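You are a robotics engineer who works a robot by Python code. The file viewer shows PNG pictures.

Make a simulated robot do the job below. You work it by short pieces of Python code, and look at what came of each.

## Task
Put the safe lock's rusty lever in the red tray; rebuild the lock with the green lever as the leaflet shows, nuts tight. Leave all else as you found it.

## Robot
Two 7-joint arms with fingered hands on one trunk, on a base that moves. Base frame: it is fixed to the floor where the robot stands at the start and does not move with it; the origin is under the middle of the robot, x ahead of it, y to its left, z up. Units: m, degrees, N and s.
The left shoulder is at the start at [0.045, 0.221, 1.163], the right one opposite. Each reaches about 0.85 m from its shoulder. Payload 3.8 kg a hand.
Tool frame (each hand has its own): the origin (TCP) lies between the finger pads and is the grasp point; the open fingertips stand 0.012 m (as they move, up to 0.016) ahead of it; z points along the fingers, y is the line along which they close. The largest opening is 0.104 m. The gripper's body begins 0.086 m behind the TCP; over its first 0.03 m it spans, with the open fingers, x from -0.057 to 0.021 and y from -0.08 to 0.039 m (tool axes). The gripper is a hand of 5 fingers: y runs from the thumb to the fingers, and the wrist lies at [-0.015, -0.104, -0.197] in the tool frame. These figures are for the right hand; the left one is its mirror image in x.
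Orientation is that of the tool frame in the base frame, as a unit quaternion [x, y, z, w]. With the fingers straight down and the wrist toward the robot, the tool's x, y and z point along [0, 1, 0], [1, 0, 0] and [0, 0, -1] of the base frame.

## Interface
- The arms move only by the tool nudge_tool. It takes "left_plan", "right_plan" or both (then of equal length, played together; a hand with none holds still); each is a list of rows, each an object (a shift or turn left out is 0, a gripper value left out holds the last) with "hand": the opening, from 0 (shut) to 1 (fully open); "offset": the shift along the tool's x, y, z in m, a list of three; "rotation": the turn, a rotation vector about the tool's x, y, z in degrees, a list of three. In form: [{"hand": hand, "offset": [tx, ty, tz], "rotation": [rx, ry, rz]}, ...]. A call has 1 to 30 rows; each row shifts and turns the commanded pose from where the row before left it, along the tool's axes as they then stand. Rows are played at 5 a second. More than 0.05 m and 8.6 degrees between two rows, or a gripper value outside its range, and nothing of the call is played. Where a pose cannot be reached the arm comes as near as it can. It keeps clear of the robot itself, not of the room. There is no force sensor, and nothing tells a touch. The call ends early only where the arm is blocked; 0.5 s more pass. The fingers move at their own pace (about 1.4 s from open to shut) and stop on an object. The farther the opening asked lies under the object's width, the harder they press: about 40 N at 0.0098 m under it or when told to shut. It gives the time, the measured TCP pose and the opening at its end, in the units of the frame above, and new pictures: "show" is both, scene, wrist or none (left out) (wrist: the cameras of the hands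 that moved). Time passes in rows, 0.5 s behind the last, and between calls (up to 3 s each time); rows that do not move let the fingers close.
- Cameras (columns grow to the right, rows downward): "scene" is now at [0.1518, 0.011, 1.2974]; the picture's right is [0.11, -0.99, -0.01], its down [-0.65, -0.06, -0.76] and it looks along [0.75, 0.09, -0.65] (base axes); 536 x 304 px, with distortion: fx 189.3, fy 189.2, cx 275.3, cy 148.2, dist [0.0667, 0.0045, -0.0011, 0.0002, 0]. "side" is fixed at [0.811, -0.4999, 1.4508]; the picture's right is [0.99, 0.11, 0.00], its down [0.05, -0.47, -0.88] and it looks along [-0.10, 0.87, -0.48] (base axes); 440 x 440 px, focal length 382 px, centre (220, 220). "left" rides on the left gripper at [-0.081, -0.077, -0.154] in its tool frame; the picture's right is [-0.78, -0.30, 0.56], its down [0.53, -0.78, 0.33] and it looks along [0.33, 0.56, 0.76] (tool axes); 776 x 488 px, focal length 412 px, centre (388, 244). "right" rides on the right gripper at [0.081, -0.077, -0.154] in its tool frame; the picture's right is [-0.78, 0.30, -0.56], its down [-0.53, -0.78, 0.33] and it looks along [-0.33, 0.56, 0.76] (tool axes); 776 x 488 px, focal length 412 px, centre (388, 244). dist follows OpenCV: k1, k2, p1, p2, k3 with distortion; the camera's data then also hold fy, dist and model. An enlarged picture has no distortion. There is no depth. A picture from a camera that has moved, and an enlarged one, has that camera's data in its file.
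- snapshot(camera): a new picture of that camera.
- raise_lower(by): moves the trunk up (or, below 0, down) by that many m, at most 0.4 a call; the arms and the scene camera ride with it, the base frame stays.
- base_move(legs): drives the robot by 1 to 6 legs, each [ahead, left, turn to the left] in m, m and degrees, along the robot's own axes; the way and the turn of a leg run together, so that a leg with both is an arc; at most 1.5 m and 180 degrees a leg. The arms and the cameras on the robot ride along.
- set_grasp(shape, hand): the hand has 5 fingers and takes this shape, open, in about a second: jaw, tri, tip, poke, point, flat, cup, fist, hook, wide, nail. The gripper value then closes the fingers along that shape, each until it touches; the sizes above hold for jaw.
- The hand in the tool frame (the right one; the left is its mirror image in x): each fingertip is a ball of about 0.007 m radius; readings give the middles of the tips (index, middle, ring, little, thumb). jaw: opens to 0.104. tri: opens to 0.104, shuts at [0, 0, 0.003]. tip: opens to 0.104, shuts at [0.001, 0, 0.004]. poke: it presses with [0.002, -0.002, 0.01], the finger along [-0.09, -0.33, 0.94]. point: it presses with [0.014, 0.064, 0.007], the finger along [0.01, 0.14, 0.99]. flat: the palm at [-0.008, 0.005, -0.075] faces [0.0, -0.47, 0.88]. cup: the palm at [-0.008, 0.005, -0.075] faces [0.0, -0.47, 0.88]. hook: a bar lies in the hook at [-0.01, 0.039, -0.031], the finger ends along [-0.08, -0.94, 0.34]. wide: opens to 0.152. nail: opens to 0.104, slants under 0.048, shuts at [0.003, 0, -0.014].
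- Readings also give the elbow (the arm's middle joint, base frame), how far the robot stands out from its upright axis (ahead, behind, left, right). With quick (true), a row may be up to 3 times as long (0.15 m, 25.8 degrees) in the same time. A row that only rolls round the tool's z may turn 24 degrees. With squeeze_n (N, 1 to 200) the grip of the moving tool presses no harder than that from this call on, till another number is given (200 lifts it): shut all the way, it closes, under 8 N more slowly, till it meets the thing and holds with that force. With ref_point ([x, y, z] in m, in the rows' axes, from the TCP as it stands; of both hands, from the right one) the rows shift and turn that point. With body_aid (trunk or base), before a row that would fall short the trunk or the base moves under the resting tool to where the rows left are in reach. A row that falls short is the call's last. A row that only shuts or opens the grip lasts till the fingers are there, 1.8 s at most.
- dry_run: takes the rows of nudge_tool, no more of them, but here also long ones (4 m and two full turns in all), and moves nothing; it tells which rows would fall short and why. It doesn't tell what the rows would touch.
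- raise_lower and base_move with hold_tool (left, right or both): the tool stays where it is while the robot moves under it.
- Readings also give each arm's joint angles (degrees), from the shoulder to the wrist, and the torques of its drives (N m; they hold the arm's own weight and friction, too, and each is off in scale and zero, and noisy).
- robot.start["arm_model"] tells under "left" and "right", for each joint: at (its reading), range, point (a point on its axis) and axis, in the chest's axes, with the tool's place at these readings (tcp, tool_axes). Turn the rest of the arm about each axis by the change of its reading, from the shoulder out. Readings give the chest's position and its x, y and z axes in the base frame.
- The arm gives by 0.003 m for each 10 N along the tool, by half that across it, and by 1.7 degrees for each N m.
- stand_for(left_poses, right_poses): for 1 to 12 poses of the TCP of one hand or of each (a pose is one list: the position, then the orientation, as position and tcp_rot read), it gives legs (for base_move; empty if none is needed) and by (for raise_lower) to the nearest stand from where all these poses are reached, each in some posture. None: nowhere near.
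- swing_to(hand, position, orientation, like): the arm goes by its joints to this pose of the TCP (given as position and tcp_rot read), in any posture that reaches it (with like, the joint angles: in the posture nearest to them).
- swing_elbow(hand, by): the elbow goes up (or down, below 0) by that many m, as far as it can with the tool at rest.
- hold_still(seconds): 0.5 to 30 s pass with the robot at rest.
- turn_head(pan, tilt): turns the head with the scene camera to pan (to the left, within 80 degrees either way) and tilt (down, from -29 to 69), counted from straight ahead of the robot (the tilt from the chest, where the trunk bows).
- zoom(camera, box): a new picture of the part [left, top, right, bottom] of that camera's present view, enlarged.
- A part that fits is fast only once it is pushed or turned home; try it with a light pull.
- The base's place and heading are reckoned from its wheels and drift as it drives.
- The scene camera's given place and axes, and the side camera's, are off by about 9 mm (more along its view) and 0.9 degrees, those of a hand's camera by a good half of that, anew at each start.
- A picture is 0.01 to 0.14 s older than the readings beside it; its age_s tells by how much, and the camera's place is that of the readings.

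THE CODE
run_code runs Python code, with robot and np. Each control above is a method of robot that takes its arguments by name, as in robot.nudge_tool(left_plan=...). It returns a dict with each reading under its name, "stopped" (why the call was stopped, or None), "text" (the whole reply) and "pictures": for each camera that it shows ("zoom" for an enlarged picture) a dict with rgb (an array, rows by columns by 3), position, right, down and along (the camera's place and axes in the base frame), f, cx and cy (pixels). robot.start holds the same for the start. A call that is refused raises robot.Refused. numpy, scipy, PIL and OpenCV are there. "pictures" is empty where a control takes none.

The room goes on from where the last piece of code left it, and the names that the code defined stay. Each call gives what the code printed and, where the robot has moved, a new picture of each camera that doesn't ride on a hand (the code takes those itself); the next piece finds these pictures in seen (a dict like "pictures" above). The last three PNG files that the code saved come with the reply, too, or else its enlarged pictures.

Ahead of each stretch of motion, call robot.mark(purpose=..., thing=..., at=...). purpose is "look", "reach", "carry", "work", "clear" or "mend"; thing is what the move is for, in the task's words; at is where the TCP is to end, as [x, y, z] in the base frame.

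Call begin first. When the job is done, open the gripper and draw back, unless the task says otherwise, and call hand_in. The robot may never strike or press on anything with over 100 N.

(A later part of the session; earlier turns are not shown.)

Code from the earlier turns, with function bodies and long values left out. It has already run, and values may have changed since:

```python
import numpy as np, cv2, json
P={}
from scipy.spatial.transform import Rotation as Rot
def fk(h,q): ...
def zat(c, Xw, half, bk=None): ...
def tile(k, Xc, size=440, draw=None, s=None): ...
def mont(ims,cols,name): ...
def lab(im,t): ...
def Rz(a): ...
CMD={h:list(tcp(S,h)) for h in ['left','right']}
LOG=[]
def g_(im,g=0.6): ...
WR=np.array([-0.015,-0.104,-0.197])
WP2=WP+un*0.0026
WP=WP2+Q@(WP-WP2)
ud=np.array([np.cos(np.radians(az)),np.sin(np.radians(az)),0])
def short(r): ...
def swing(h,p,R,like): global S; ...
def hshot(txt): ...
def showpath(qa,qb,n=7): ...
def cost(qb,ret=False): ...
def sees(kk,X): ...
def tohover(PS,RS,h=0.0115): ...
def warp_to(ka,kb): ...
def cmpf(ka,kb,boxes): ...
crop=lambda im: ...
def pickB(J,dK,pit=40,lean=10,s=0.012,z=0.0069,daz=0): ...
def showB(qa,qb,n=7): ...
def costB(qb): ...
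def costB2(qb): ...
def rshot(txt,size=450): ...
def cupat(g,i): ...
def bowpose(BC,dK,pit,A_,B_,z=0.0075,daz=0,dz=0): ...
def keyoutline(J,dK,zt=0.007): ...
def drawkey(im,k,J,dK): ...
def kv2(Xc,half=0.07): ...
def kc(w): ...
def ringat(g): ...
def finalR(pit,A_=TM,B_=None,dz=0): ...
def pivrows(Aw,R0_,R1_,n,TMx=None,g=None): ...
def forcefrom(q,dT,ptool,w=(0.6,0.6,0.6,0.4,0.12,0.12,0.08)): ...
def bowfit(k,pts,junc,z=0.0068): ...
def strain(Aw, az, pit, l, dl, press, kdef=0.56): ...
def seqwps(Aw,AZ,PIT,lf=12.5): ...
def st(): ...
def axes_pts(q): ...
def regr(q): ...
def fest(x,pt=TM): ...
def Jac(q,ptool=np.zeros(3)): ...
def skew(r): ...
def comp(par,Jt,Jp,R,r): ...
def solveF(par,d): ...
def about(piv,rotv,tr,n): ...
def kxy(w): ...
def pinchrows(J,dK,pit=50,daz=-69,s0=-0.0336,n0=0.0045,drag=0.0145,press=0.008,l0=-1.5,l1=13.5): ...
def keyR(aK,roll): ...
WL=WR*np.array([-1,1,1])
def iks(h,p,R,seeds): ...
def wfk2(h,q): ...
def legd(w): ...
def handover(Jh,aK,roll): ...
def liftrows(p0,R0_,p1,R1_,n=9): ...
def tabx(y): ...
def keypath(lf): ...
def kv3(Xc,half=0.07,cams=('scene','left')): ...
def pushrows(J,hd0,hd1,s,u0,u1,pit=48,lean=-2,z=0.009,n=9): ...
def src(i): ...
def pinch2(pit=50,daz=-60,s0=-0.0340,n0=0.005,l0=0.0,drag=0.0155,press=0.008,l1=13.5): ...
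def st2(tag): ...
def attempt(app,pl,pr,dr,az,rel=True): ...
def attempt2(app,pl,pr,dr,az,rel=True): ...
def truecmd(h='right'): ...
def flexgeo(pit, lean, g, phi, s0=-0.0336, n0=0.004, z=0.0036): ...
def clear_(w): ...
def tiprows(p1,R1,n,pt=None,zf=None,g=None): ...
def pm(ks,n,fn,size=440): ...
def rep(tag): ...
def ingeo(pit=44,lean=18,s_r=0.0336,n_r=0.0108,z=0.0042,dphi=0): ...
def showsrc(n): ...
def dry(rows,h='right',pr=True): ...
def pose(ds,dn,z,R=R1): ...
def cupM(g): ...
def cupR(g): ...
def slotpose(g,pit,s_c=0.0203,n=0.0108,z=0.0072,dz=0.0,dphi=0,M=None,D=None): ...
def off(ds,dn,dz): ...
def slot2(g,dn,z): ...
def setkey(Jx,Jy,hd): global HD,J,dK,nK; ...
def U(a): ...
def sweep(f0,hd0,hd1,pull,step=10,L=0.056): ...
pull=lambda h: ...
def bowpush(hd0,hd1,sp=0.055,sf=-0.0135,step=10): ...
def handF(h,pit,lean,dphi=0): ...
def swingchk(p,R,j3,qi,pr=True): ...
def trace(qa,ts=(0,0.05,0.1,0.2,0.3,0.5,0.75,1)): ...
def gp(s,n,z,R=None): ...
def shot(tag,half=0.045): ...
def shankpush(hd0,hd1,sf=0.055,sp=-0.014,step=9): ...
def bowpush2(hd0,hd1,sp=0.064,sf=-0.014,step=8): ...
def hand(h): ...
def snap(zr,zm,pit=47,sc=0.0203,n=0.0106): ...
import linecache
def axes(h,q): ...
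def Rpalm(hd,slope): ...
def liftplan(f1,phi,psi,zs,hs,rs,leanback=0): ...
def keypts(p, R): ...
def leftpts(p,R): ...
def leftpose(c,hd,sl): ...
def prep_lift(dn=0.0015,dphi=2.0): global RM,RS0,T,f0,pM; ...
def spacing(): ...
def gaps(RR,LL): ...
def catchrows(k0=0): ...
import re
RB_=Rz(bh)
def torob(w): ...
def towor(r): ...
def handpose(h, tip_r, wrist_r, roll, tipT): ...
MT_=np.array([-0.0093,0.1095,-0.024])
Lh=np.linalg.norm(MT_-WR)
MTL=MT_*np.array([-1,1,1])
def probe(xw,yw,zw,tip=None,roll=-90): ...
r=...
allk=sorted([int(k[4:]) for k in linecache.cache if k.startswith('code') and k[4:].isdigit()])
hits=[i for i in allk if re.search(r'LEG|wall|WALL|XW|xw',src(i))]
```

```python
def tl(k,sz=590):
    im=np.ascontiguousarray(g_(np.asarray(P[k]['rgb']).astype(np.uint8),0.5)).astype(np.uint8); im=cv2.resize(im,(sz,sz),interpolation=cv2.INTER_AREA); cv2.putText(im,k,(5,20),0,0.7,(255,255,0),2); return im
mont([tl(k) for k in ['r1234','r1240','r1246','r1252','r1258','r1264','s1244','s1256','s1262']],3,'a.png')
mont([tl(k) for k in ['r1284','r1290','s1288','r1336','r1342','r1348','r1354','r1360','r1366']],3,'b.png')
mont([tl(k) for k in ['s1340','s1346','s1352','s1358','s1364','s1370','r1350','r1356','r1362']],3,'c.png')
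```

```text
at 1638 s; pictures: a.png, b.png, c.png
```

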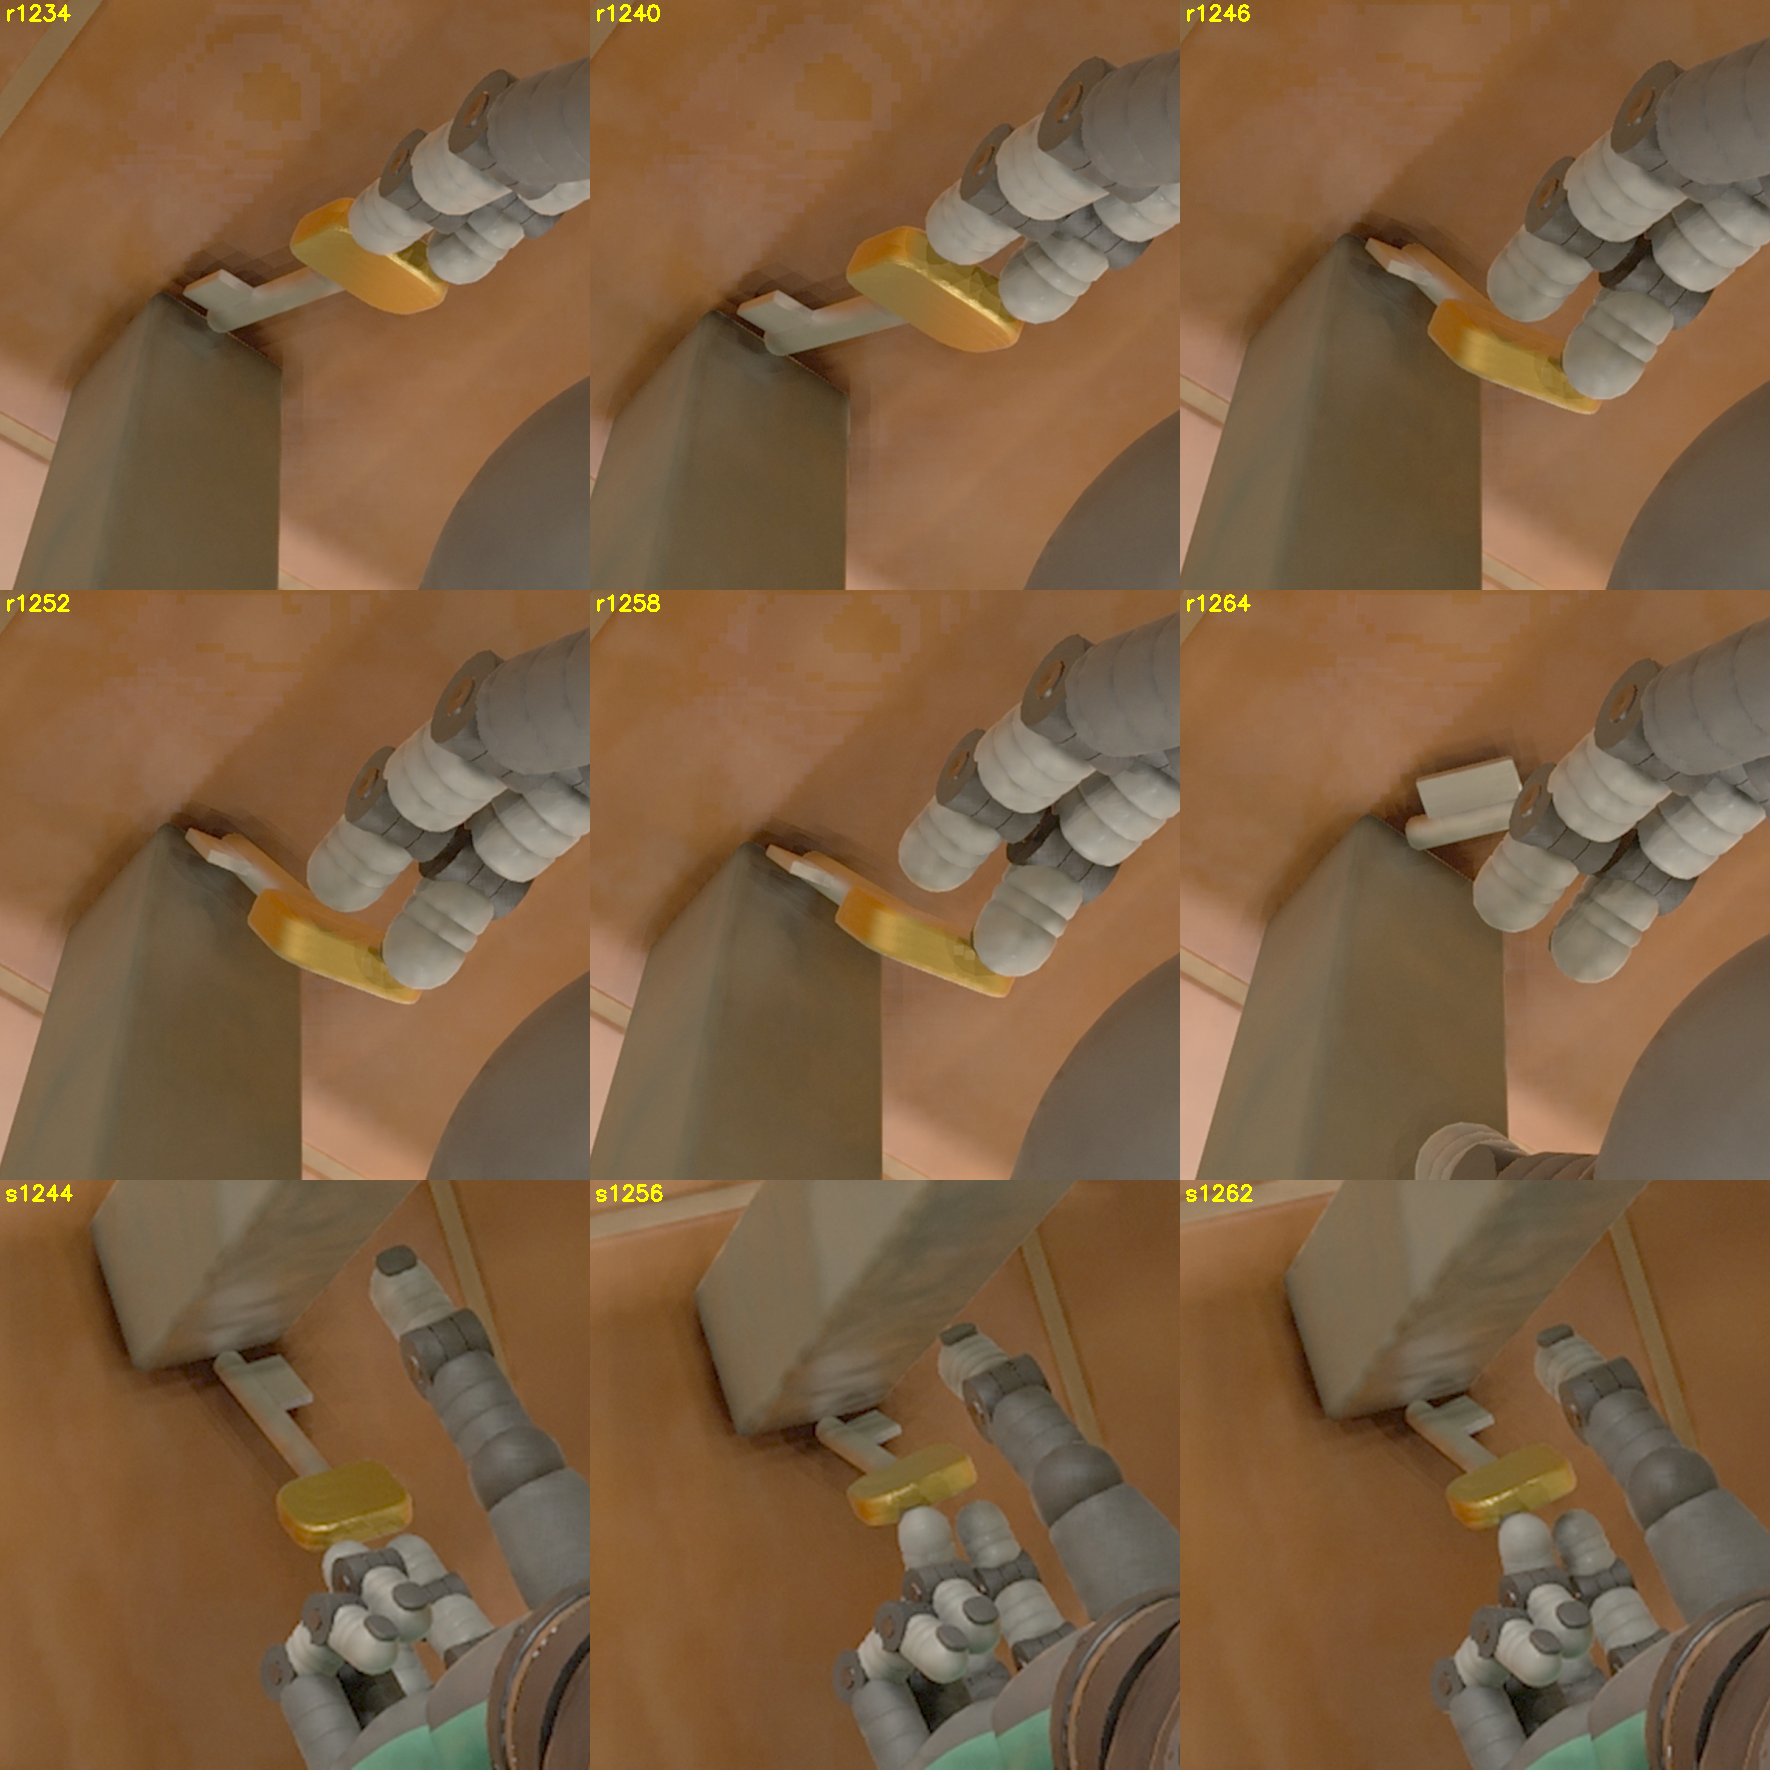

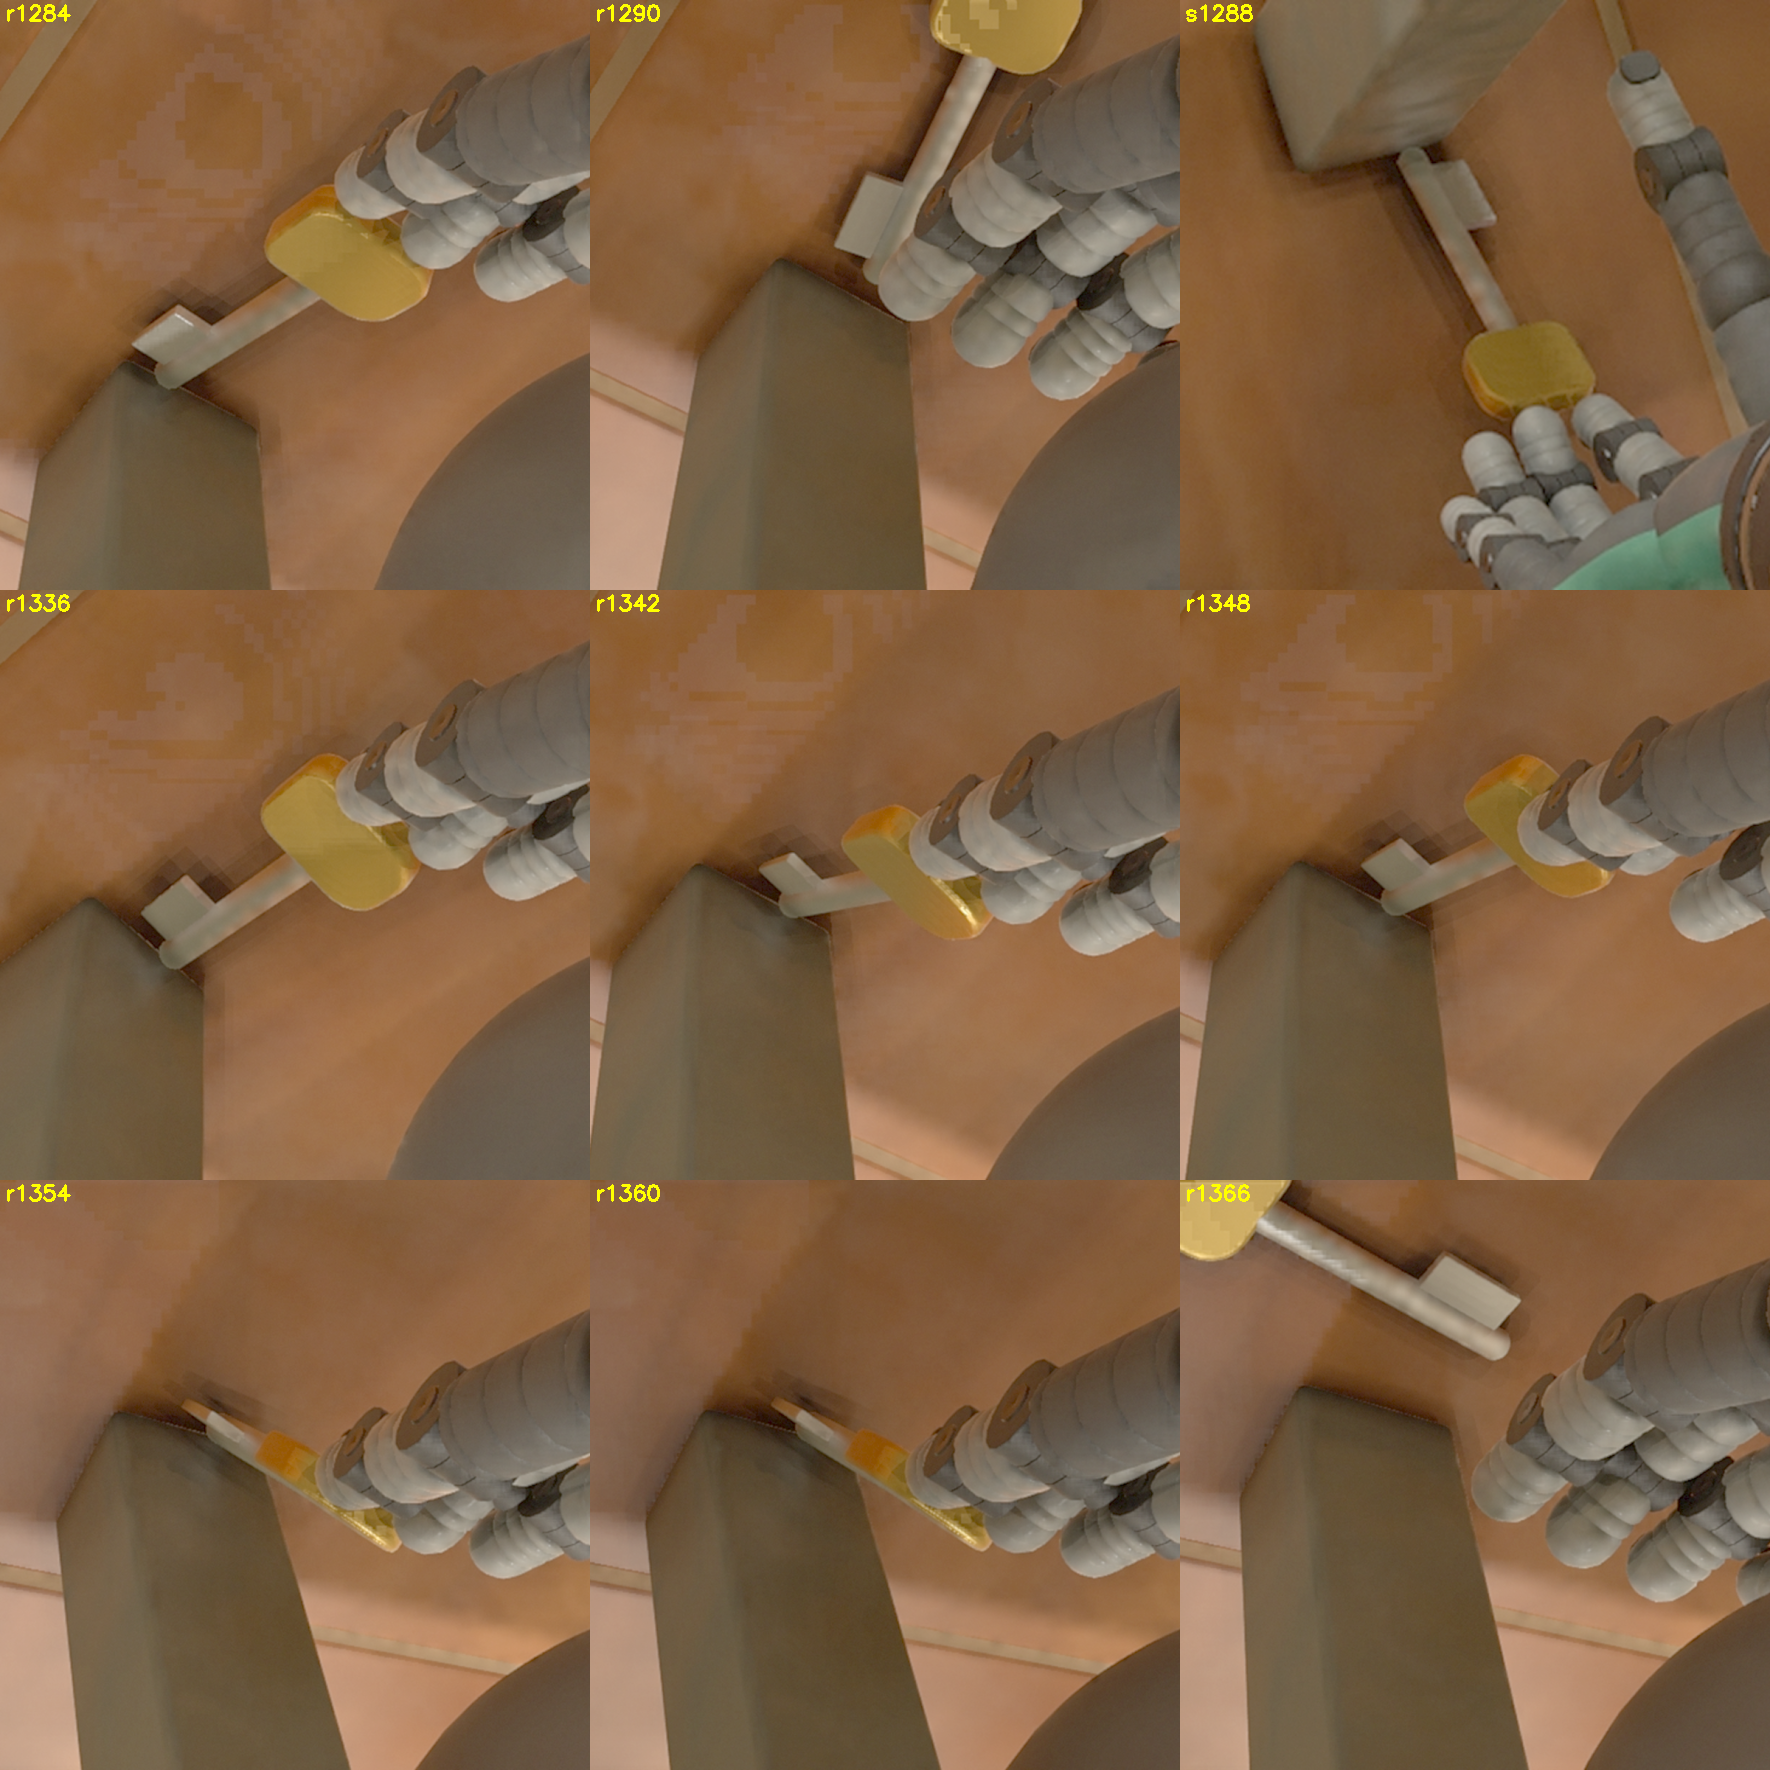

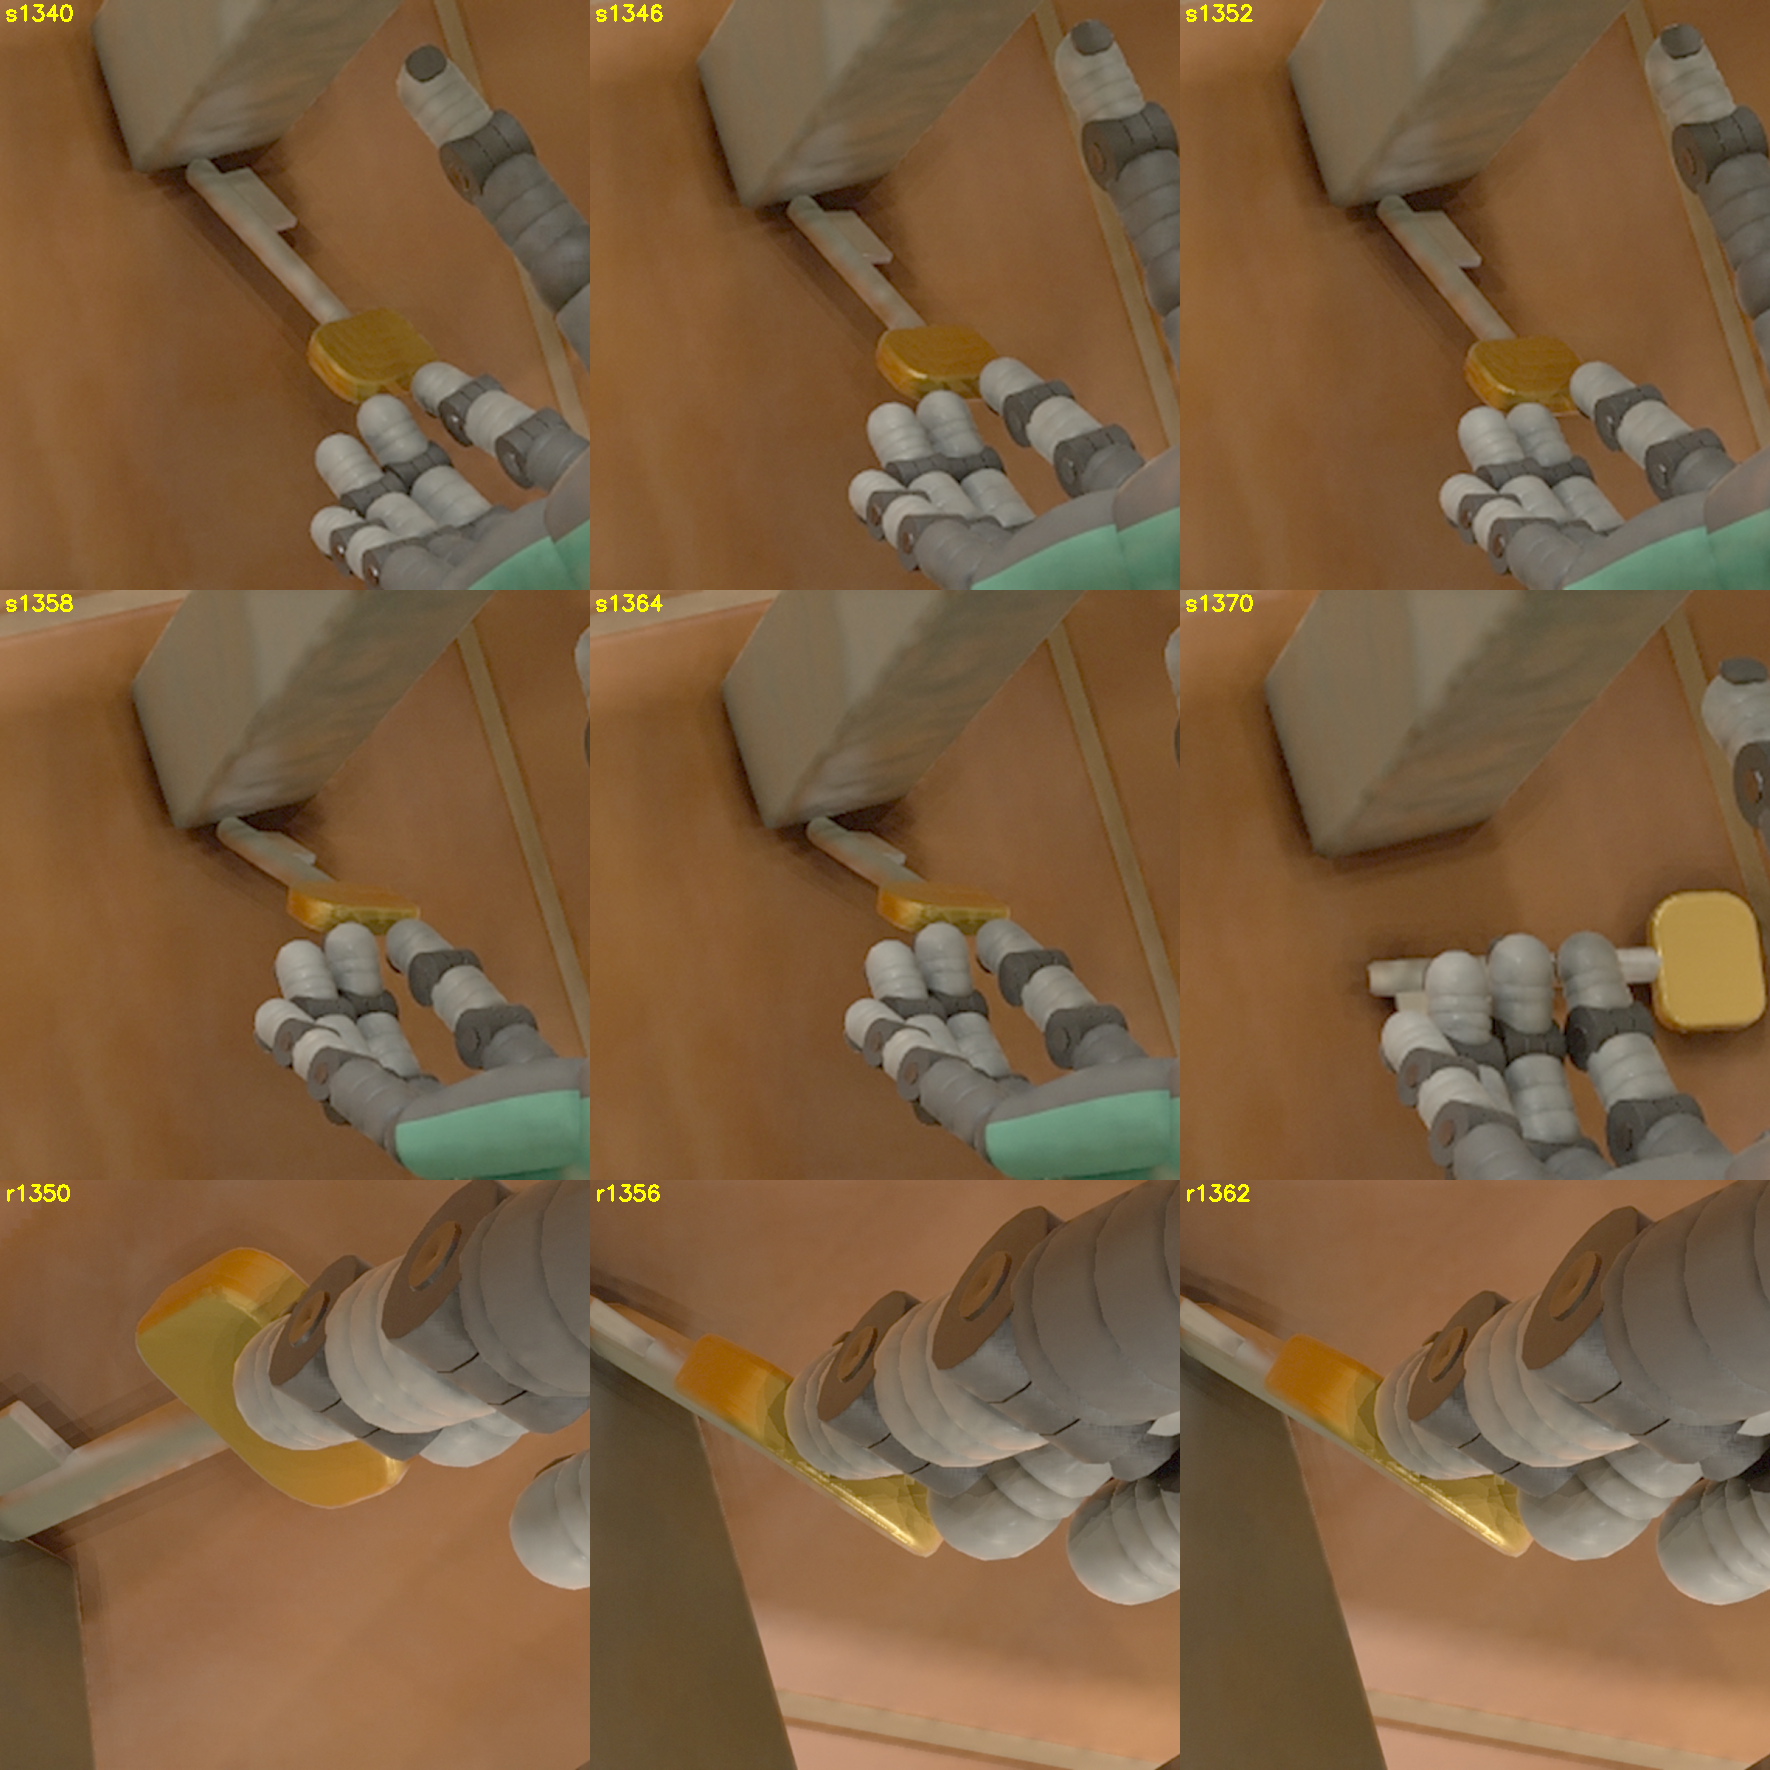

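```python
print('WP',WP,'WP2',WP2,'ud',ud)
for k in ('s1244','s1340','s1364','s1372','sX'): print(k,P[k]['position'],np.round(P[k]['along'],3))
for i,x in enumerate(LOG):
    if x[0]=='right' and x[1][2]<0.16 and x[1][0]>0.6 and i<300:
        R=x[2]; print(i,np.round(x[1],3),'pit',round(np.degrees(np.arctan2(-R[2,1],-R[2,2]))),'wr',np.round(x[1]+R@WR,3),'e',np.round(x[3],1),np.round(x[4],1),x[5],np.round(x[6]).astype(int))
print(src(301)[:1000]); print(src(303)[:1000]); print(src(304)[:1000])
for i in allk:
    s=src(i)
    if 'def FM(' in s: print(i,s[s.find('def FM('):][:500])
```

```text
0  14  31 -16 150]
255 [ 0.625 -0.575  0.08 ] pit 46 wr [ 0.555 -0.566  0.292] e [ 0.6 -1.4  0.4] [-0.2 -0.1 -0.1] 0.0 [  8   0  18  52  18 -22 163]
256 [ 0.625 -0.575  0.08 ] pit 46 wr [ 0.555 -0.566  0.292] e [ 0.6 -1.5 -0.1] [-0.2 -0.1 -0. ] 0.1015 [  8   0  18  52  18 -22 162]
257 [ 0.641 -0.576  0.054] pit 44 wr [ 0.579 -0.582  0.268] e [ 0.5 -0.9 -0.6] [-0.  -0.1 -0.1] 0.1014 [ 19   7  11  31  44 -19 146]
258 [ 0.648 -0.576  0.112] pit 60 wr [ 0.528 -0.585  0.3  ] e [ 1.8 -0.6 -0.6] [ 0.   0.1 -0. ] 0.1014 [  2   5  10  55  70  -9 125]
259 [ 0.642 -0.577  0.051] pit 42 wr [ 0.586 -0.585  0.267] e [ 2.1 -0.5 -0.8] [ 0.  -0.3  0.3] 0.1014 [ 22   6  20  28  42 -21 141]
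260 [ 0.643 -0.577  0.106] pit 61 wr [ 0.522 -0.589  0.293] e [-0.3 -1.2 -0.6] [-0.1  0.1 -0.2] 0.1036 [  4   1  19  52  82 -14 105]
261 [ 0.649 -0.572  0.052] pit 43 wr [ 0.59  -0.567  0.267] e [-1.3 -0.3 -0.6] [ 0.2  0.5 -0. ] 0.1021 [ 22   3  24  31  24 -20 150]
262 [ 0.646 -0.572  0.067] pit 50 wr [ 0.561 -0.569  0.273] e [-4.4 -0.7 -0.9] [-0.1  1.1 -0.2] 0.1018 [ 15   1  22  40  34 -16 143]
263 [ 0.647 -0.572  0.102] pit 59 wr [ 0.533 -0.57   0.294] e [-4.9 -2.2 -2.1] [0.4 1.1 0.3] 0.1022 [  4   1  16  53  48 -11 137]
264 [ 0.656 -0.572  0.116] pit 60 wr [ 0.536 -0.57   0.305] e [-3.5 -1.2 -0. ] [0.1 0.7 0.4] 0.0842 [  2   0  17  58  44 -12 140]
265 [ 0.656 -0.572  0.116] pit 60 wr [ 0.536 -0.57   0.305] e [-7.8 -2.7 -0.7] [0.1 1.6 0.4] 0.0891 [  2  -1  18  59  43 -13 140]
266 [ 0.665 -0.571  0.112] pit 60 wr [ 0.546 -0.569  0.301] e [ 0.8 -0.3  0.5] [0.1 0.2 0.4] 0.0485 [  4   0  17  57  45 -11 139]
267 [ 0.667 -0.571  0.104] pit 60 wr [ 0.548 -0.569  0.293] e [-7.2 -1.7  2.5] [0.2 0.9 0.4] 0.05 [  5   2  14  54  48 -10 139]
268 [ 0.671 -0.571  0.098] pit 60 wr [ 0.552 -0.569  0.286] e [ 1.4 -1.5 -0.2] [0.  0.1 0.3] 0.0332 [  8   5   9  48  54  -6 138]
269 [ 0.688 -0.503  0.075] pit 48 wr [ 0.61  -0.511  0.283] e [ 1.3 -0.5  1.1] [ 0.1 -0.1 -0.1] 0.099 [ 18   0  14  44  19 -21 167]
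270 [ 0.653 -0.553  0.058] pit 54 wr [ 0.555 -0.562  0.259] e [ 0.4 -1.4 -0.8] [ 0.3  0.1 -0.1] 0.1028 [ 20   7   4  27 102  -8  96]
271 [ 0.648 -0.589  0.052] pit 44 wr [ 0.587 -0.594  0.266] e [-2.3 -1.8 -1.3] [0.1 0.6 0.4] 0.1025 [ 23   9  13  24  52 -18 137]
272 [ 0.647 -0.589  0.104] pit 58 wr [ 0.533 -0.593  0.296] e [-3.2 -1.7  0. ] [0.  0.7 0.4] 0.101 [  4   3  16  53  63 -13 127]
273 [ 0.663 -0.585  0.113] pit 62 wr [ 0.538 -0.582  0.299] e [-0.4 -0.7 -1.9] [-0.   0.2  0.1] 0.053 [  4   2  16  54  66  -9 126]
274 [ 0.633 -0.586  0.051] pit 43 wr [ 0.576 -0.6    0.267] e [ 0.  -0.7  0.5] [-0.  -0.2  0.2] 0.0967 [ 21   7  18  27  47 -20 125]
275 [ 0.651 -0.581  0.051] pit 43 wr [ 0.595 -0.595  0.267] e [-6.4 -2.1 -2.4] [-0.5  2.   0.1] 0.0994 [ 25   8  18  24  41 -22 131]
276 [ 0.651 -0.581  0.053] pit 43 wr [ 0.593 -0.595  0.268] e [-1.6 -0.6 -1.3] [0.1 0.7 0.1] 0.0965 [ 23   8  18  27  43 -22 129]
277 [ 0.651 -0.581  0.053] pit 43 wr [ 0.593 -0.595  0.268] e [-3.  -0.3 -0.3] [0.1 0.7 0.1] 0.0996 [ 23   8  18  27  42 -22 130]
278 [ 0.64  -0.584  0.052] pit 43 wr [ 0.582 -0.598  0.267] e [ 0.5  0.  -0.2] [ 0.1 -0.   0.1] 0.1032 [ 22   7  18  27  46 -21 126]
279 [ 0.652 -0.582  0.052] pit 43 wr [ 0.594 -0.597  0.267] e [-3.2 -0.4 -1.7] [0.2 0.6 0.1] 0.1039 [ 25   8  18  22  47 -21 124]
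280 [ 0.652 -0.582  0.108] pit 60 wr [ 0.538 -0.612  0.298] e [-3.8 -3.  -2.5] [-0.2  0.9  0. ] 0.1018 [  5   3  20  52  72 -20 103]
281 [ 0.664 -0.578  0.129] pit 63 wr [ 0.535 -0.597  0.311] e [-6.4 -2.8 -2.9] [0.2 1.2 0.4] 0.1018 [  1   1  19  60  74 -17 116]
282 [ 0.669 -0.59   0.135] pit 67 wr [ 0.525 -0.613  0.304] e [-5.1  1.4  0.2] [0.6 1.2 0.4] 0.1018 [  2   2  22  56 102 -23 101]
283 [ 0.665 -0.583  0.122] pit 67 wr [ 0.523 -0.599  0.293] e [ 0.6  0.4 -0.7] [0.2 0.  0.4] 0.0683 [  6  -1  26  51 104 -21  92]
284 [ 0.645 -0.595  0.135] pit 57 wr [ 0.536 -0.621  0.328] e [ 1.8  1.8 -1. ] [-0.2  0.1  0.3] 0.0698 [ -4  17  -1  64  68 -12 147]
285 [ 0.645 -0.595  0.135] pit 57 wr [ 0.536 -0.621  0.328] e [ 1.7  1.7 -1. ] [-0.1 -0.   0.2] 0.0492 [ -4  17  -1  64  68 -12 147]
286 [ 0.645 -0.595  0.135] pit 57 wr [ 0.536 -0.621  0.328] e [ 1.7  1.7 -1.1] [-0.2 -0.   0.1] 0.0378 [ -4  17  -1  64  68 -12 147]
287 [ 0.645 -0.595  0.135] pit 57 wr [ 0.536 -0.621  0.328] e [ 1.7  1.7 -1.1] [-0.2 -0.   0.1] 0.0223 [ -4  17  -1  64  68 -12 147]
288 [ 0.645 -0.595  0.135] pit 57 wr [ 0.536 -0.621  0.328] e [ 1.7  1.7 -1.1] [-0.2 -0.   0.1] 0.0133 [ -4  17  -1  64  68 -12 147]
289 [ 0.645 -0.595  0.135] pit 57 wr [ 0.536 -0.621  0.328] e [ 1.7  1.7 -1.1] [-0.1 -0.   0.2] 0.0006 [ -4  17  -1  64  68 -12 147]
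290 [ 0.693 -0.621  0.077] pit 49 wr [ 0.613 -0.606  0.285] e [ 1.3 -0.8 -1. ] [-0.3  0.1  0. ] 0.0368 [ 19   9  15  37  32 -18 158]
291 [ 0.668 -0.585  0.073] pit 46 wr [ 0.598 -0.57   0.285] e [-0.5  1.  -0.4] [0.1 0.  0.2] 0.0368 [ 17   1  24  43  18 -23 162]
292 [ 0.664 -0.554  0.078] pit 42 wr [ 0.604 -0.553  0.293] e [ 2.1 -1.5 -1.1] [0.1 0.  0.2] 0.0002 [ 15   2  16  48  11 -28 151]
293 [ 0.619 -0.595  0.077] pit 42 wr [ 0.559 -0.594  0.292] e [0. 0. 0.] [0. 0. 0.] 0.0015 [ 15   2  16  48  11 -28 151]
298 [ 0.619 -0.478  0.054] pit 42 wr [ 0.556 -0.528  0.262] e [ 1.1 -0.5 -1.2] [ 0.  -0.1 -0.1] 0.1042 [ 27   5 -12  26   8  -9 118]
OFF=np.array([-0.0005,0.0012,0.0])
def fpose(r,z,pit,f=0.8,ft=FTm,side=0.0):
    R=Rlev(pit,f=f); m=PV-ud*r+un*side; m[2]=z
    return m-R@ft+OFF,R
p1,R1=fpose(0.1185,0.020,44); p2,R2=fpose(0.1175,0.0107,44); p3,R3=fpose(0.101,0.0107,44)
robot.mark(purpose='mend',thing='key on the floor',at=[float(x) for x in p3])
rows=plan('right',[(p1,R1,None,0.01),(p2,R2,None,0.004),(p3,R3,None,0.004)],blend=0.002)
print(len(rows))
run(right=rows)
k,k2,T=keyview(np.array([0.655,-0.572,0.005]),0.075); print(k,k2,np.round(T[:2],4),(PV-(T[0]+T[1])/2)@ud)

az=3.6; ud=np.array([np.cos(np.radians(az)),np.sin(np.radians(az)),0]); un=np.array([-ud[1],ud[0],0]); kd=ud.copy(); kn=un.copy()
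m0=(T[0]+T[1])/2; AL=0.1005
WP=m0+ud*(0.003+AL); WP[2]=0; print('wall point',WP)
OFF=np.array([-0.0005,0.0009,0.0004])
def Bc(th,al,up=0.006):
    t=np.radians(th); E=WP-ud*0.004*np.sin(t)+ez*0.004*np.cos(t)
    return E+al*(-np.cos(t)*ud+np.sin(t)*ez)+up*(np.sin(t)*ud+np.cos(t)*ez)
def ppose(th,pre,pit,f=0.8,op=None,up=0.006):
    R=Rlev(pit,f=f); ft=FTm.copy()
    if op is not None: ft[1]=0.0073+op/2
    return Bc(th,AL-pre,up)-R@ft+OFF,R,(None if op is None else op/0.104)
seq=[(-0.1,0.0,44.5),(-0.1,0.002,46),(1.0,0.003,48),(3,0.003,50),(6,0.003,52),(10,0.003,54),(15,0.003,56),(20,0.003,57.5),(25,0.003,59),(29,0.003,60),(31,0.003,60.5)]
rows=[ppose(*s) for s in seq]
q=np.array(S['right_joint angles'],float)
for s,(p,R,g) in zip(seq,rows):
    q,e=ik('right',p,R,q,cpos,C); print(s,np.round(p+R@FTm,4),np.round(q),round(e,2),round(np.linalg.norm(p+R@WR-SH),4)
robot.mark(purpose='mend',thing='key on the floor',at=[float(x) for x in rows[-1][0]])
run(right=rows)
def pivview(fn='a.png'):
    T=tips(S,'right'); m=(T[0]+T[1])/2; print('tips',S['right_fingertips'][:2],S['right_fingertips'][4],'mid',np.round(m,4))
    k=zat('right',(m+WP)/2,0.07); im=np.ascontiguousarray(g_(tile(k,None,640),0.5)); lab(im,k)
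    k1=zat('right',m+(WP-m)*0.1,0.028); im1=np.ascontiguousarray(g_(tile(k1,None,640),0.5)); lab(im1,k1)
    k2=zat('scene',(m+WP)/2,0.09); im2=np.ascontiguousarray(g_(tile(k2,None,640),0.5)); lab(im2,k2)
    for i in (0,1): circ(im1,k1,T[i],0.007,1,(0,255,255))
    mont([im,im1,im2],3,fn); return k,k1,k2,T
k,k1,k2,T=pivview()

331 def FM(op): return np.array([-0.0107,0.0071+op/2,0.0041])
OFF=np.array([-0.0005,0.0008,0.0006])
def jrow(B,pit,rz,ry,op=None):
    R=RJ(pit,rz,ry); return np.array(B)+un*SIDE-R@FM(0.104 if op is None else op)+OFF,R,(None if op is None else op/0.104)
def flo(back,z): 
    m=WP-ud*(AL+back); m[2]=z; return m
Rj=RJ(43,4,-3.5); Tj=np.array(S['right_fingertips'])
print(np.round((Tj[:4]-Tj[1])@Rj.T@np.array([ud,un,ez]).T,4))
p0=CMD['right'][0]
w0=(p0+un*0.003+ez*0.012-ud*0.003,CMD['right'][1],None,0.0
at 1638 s; pictures: none, as the robot has not moved
```

```python
print('WP',WP,'WP2',WP2,'ud',ud)
for k in ('s1244','s1340','s1364','s1372','sX'): print(k,P[k]['position'],np.round(P[k]['along'],3))
# shoulder position of that time from joint readings
for i in (257,262,270,278,280,282):
    x=LOG[i]; q=np.array(x[6]); pc_,Rc_,pts=fk('right',q); Rm=Rot.from_rotvec(np.radians(x[4])).as_matrix()@x[2]; pm=x[1]+x[3]/1000
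    Cc=Rm@Rc_.T; cp=pm-Cc@pc_; hd=np.degrees(np.arctan2(-Cc[0,1],Cc[1,1])); sh=cp+Cc@np.array([0.0397,-0.2212,0.0002]); b=sh-Rz(hd)@np.array([0.1543,-0.222,0.8695])
    print(i,'heading',round(hd,1),'SH',np.round(sh,3),'base',np.round(b,3))
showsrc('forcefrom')
FTJ=np.array([-0.0107,0.059,0.004])
for i in list(range(257,269))+list(range(270,284)): print(i,fest(LOG[i],FTJ)[1],np.round(LOG[i][3],1),np.round(LOG[i][4],1))
```

```text
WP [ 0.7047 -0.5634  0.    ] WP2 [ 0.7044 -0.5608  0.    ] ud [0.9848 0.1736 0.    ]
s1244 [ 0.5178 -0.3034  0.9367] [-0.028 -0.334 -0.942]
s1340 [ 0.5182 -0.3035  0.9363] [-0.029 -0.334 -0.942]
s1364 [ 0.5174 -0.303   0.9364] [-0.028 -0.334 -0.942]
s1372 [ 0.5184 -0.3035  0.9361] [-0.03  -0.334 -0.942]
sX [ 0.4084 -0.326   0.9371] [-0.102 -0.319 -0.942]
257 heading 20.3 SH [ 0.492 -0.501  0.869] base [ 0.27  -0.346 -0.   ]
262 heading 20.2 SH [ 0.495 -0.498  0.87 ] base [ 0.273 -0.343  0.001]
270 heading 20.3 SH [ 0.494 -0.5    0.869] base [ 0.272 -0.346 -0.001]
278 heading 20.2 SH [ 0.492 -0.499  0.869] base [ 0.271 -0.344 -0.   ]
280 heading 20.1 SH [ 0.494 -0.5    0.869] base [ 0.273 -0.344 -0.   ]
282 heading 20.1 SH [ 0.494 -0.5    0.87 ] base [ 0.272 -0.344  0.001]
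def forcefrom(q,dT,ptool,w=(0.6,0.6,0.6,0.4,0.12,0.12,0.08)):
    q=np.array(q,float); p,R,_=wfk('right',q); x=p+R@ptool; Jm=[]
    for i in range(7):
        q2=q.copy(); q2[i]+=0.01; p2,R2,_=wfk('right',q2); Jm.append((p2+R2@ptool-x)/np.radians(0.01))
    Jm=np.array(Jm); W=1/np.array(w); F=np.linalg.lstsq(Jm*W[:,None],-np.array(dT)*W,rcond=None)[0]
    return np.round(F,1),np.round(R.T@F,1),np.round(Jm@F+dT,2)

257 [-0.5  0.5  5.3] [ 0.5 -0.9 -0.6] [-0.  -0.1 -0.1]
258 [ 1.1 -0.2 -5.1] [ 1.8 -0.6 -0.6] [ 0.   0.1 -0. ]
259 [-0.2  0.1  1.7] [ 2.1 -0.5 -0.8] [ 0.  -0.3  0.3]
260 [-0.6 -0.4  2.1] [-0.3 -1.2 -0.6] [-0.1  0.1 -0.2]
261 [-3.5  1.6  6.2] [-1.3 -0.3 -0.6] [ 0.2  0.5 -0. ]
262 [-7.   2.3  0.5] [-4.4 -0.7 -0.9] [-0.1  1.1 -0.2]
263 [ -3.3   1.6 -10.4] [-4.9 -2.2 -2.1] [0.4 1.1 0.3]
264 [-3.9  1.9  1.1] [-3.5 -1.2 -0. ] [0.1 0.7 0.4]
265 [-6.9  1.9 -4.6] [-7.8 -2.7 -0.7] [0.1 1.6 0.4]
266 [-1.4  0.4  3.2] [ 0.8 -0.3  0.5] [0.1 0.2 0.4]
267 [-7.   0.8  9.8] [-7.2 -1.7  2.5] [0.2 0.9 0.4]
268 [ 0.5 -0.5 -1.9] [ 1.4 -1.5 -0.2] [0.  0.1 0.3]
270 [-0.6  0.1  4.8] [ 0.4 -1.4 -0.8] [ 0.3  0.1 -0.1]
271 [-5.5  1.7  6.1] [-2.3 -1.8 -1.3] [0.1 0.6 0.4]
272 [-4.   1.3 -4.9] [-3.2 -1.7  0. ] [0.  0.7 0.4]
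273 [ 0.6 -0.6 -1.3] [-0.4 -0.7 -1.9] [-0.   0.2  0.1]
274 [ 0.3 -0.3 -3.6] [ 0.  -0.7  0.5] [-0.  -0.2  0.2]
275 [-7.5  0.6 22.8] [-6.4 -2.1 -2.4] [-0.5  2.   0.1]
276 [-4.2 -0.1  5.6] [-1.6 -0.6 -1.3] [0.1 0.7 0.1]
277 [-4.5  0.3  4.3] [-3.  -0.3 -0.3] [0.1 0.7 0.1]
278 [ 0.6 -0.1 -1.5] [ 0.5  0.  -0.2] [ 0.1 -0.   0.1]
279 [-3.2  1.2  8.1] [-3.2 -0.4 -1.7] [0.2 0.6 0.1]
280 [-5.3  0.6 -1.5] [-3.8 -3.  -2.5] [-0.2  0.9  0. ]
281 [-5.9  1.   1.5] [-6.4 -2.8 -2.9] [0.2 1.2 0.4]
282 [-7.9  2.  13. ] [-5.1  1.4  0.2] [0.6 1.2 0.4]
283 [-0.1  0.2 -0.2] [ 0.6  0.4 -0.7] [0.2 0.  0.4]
at 1638 s; pictures: none, as the robot has not moved
```

```python
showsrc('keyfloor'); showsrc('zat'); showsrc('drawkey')
Xk=np.array([0.51,-0.578,0.004]); ims=[]; kk=[]
for c in ('scene','left'):
    k=zat(c,Xk,0.07); im=np.ascontiguousarray(g_(tile(k,None,880),0.55)); lab(im,k); ims.append(im); kk.append(k)
for c in ('scene','left'):
    k=zat(c,np.array([0.715,-0.566,0.0]),0.06); im=np.ascontiguousarray(g_(tile(k,None,880),0.5)); lab(im,k); ims.append(im); kk.append(k)
mont(ims,2,'a.png'); print(kk)
```

```text
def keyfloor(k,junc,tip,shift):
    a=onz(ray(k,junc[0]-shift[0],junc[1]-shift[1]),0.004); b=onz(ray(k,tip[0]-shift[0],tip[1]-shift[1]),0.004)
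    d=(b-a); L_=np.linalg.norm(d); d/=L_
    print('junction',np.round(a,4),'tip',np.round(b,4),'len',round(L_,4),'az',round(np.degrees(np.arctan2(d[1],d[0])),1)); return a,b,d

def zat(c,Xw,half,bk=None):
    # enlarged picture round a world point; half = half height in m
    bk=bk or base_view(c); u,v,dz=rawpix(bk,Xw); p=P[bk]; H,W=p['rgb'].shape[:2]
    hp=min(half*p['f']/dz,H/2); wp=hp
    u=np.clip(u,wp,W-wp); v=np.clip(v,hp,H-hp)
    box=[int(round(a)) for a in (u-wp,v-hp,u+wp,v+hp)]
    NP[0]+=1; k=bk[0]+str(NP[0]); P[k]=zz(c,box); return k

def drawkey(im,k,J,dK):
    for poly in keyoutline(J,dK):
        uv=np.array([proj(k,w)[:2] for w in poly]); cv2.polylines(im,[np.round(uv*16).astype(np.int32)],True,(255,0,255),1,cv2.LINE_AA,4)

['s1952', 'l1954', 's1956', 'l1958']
at 1638 s; pictures: a.png
```

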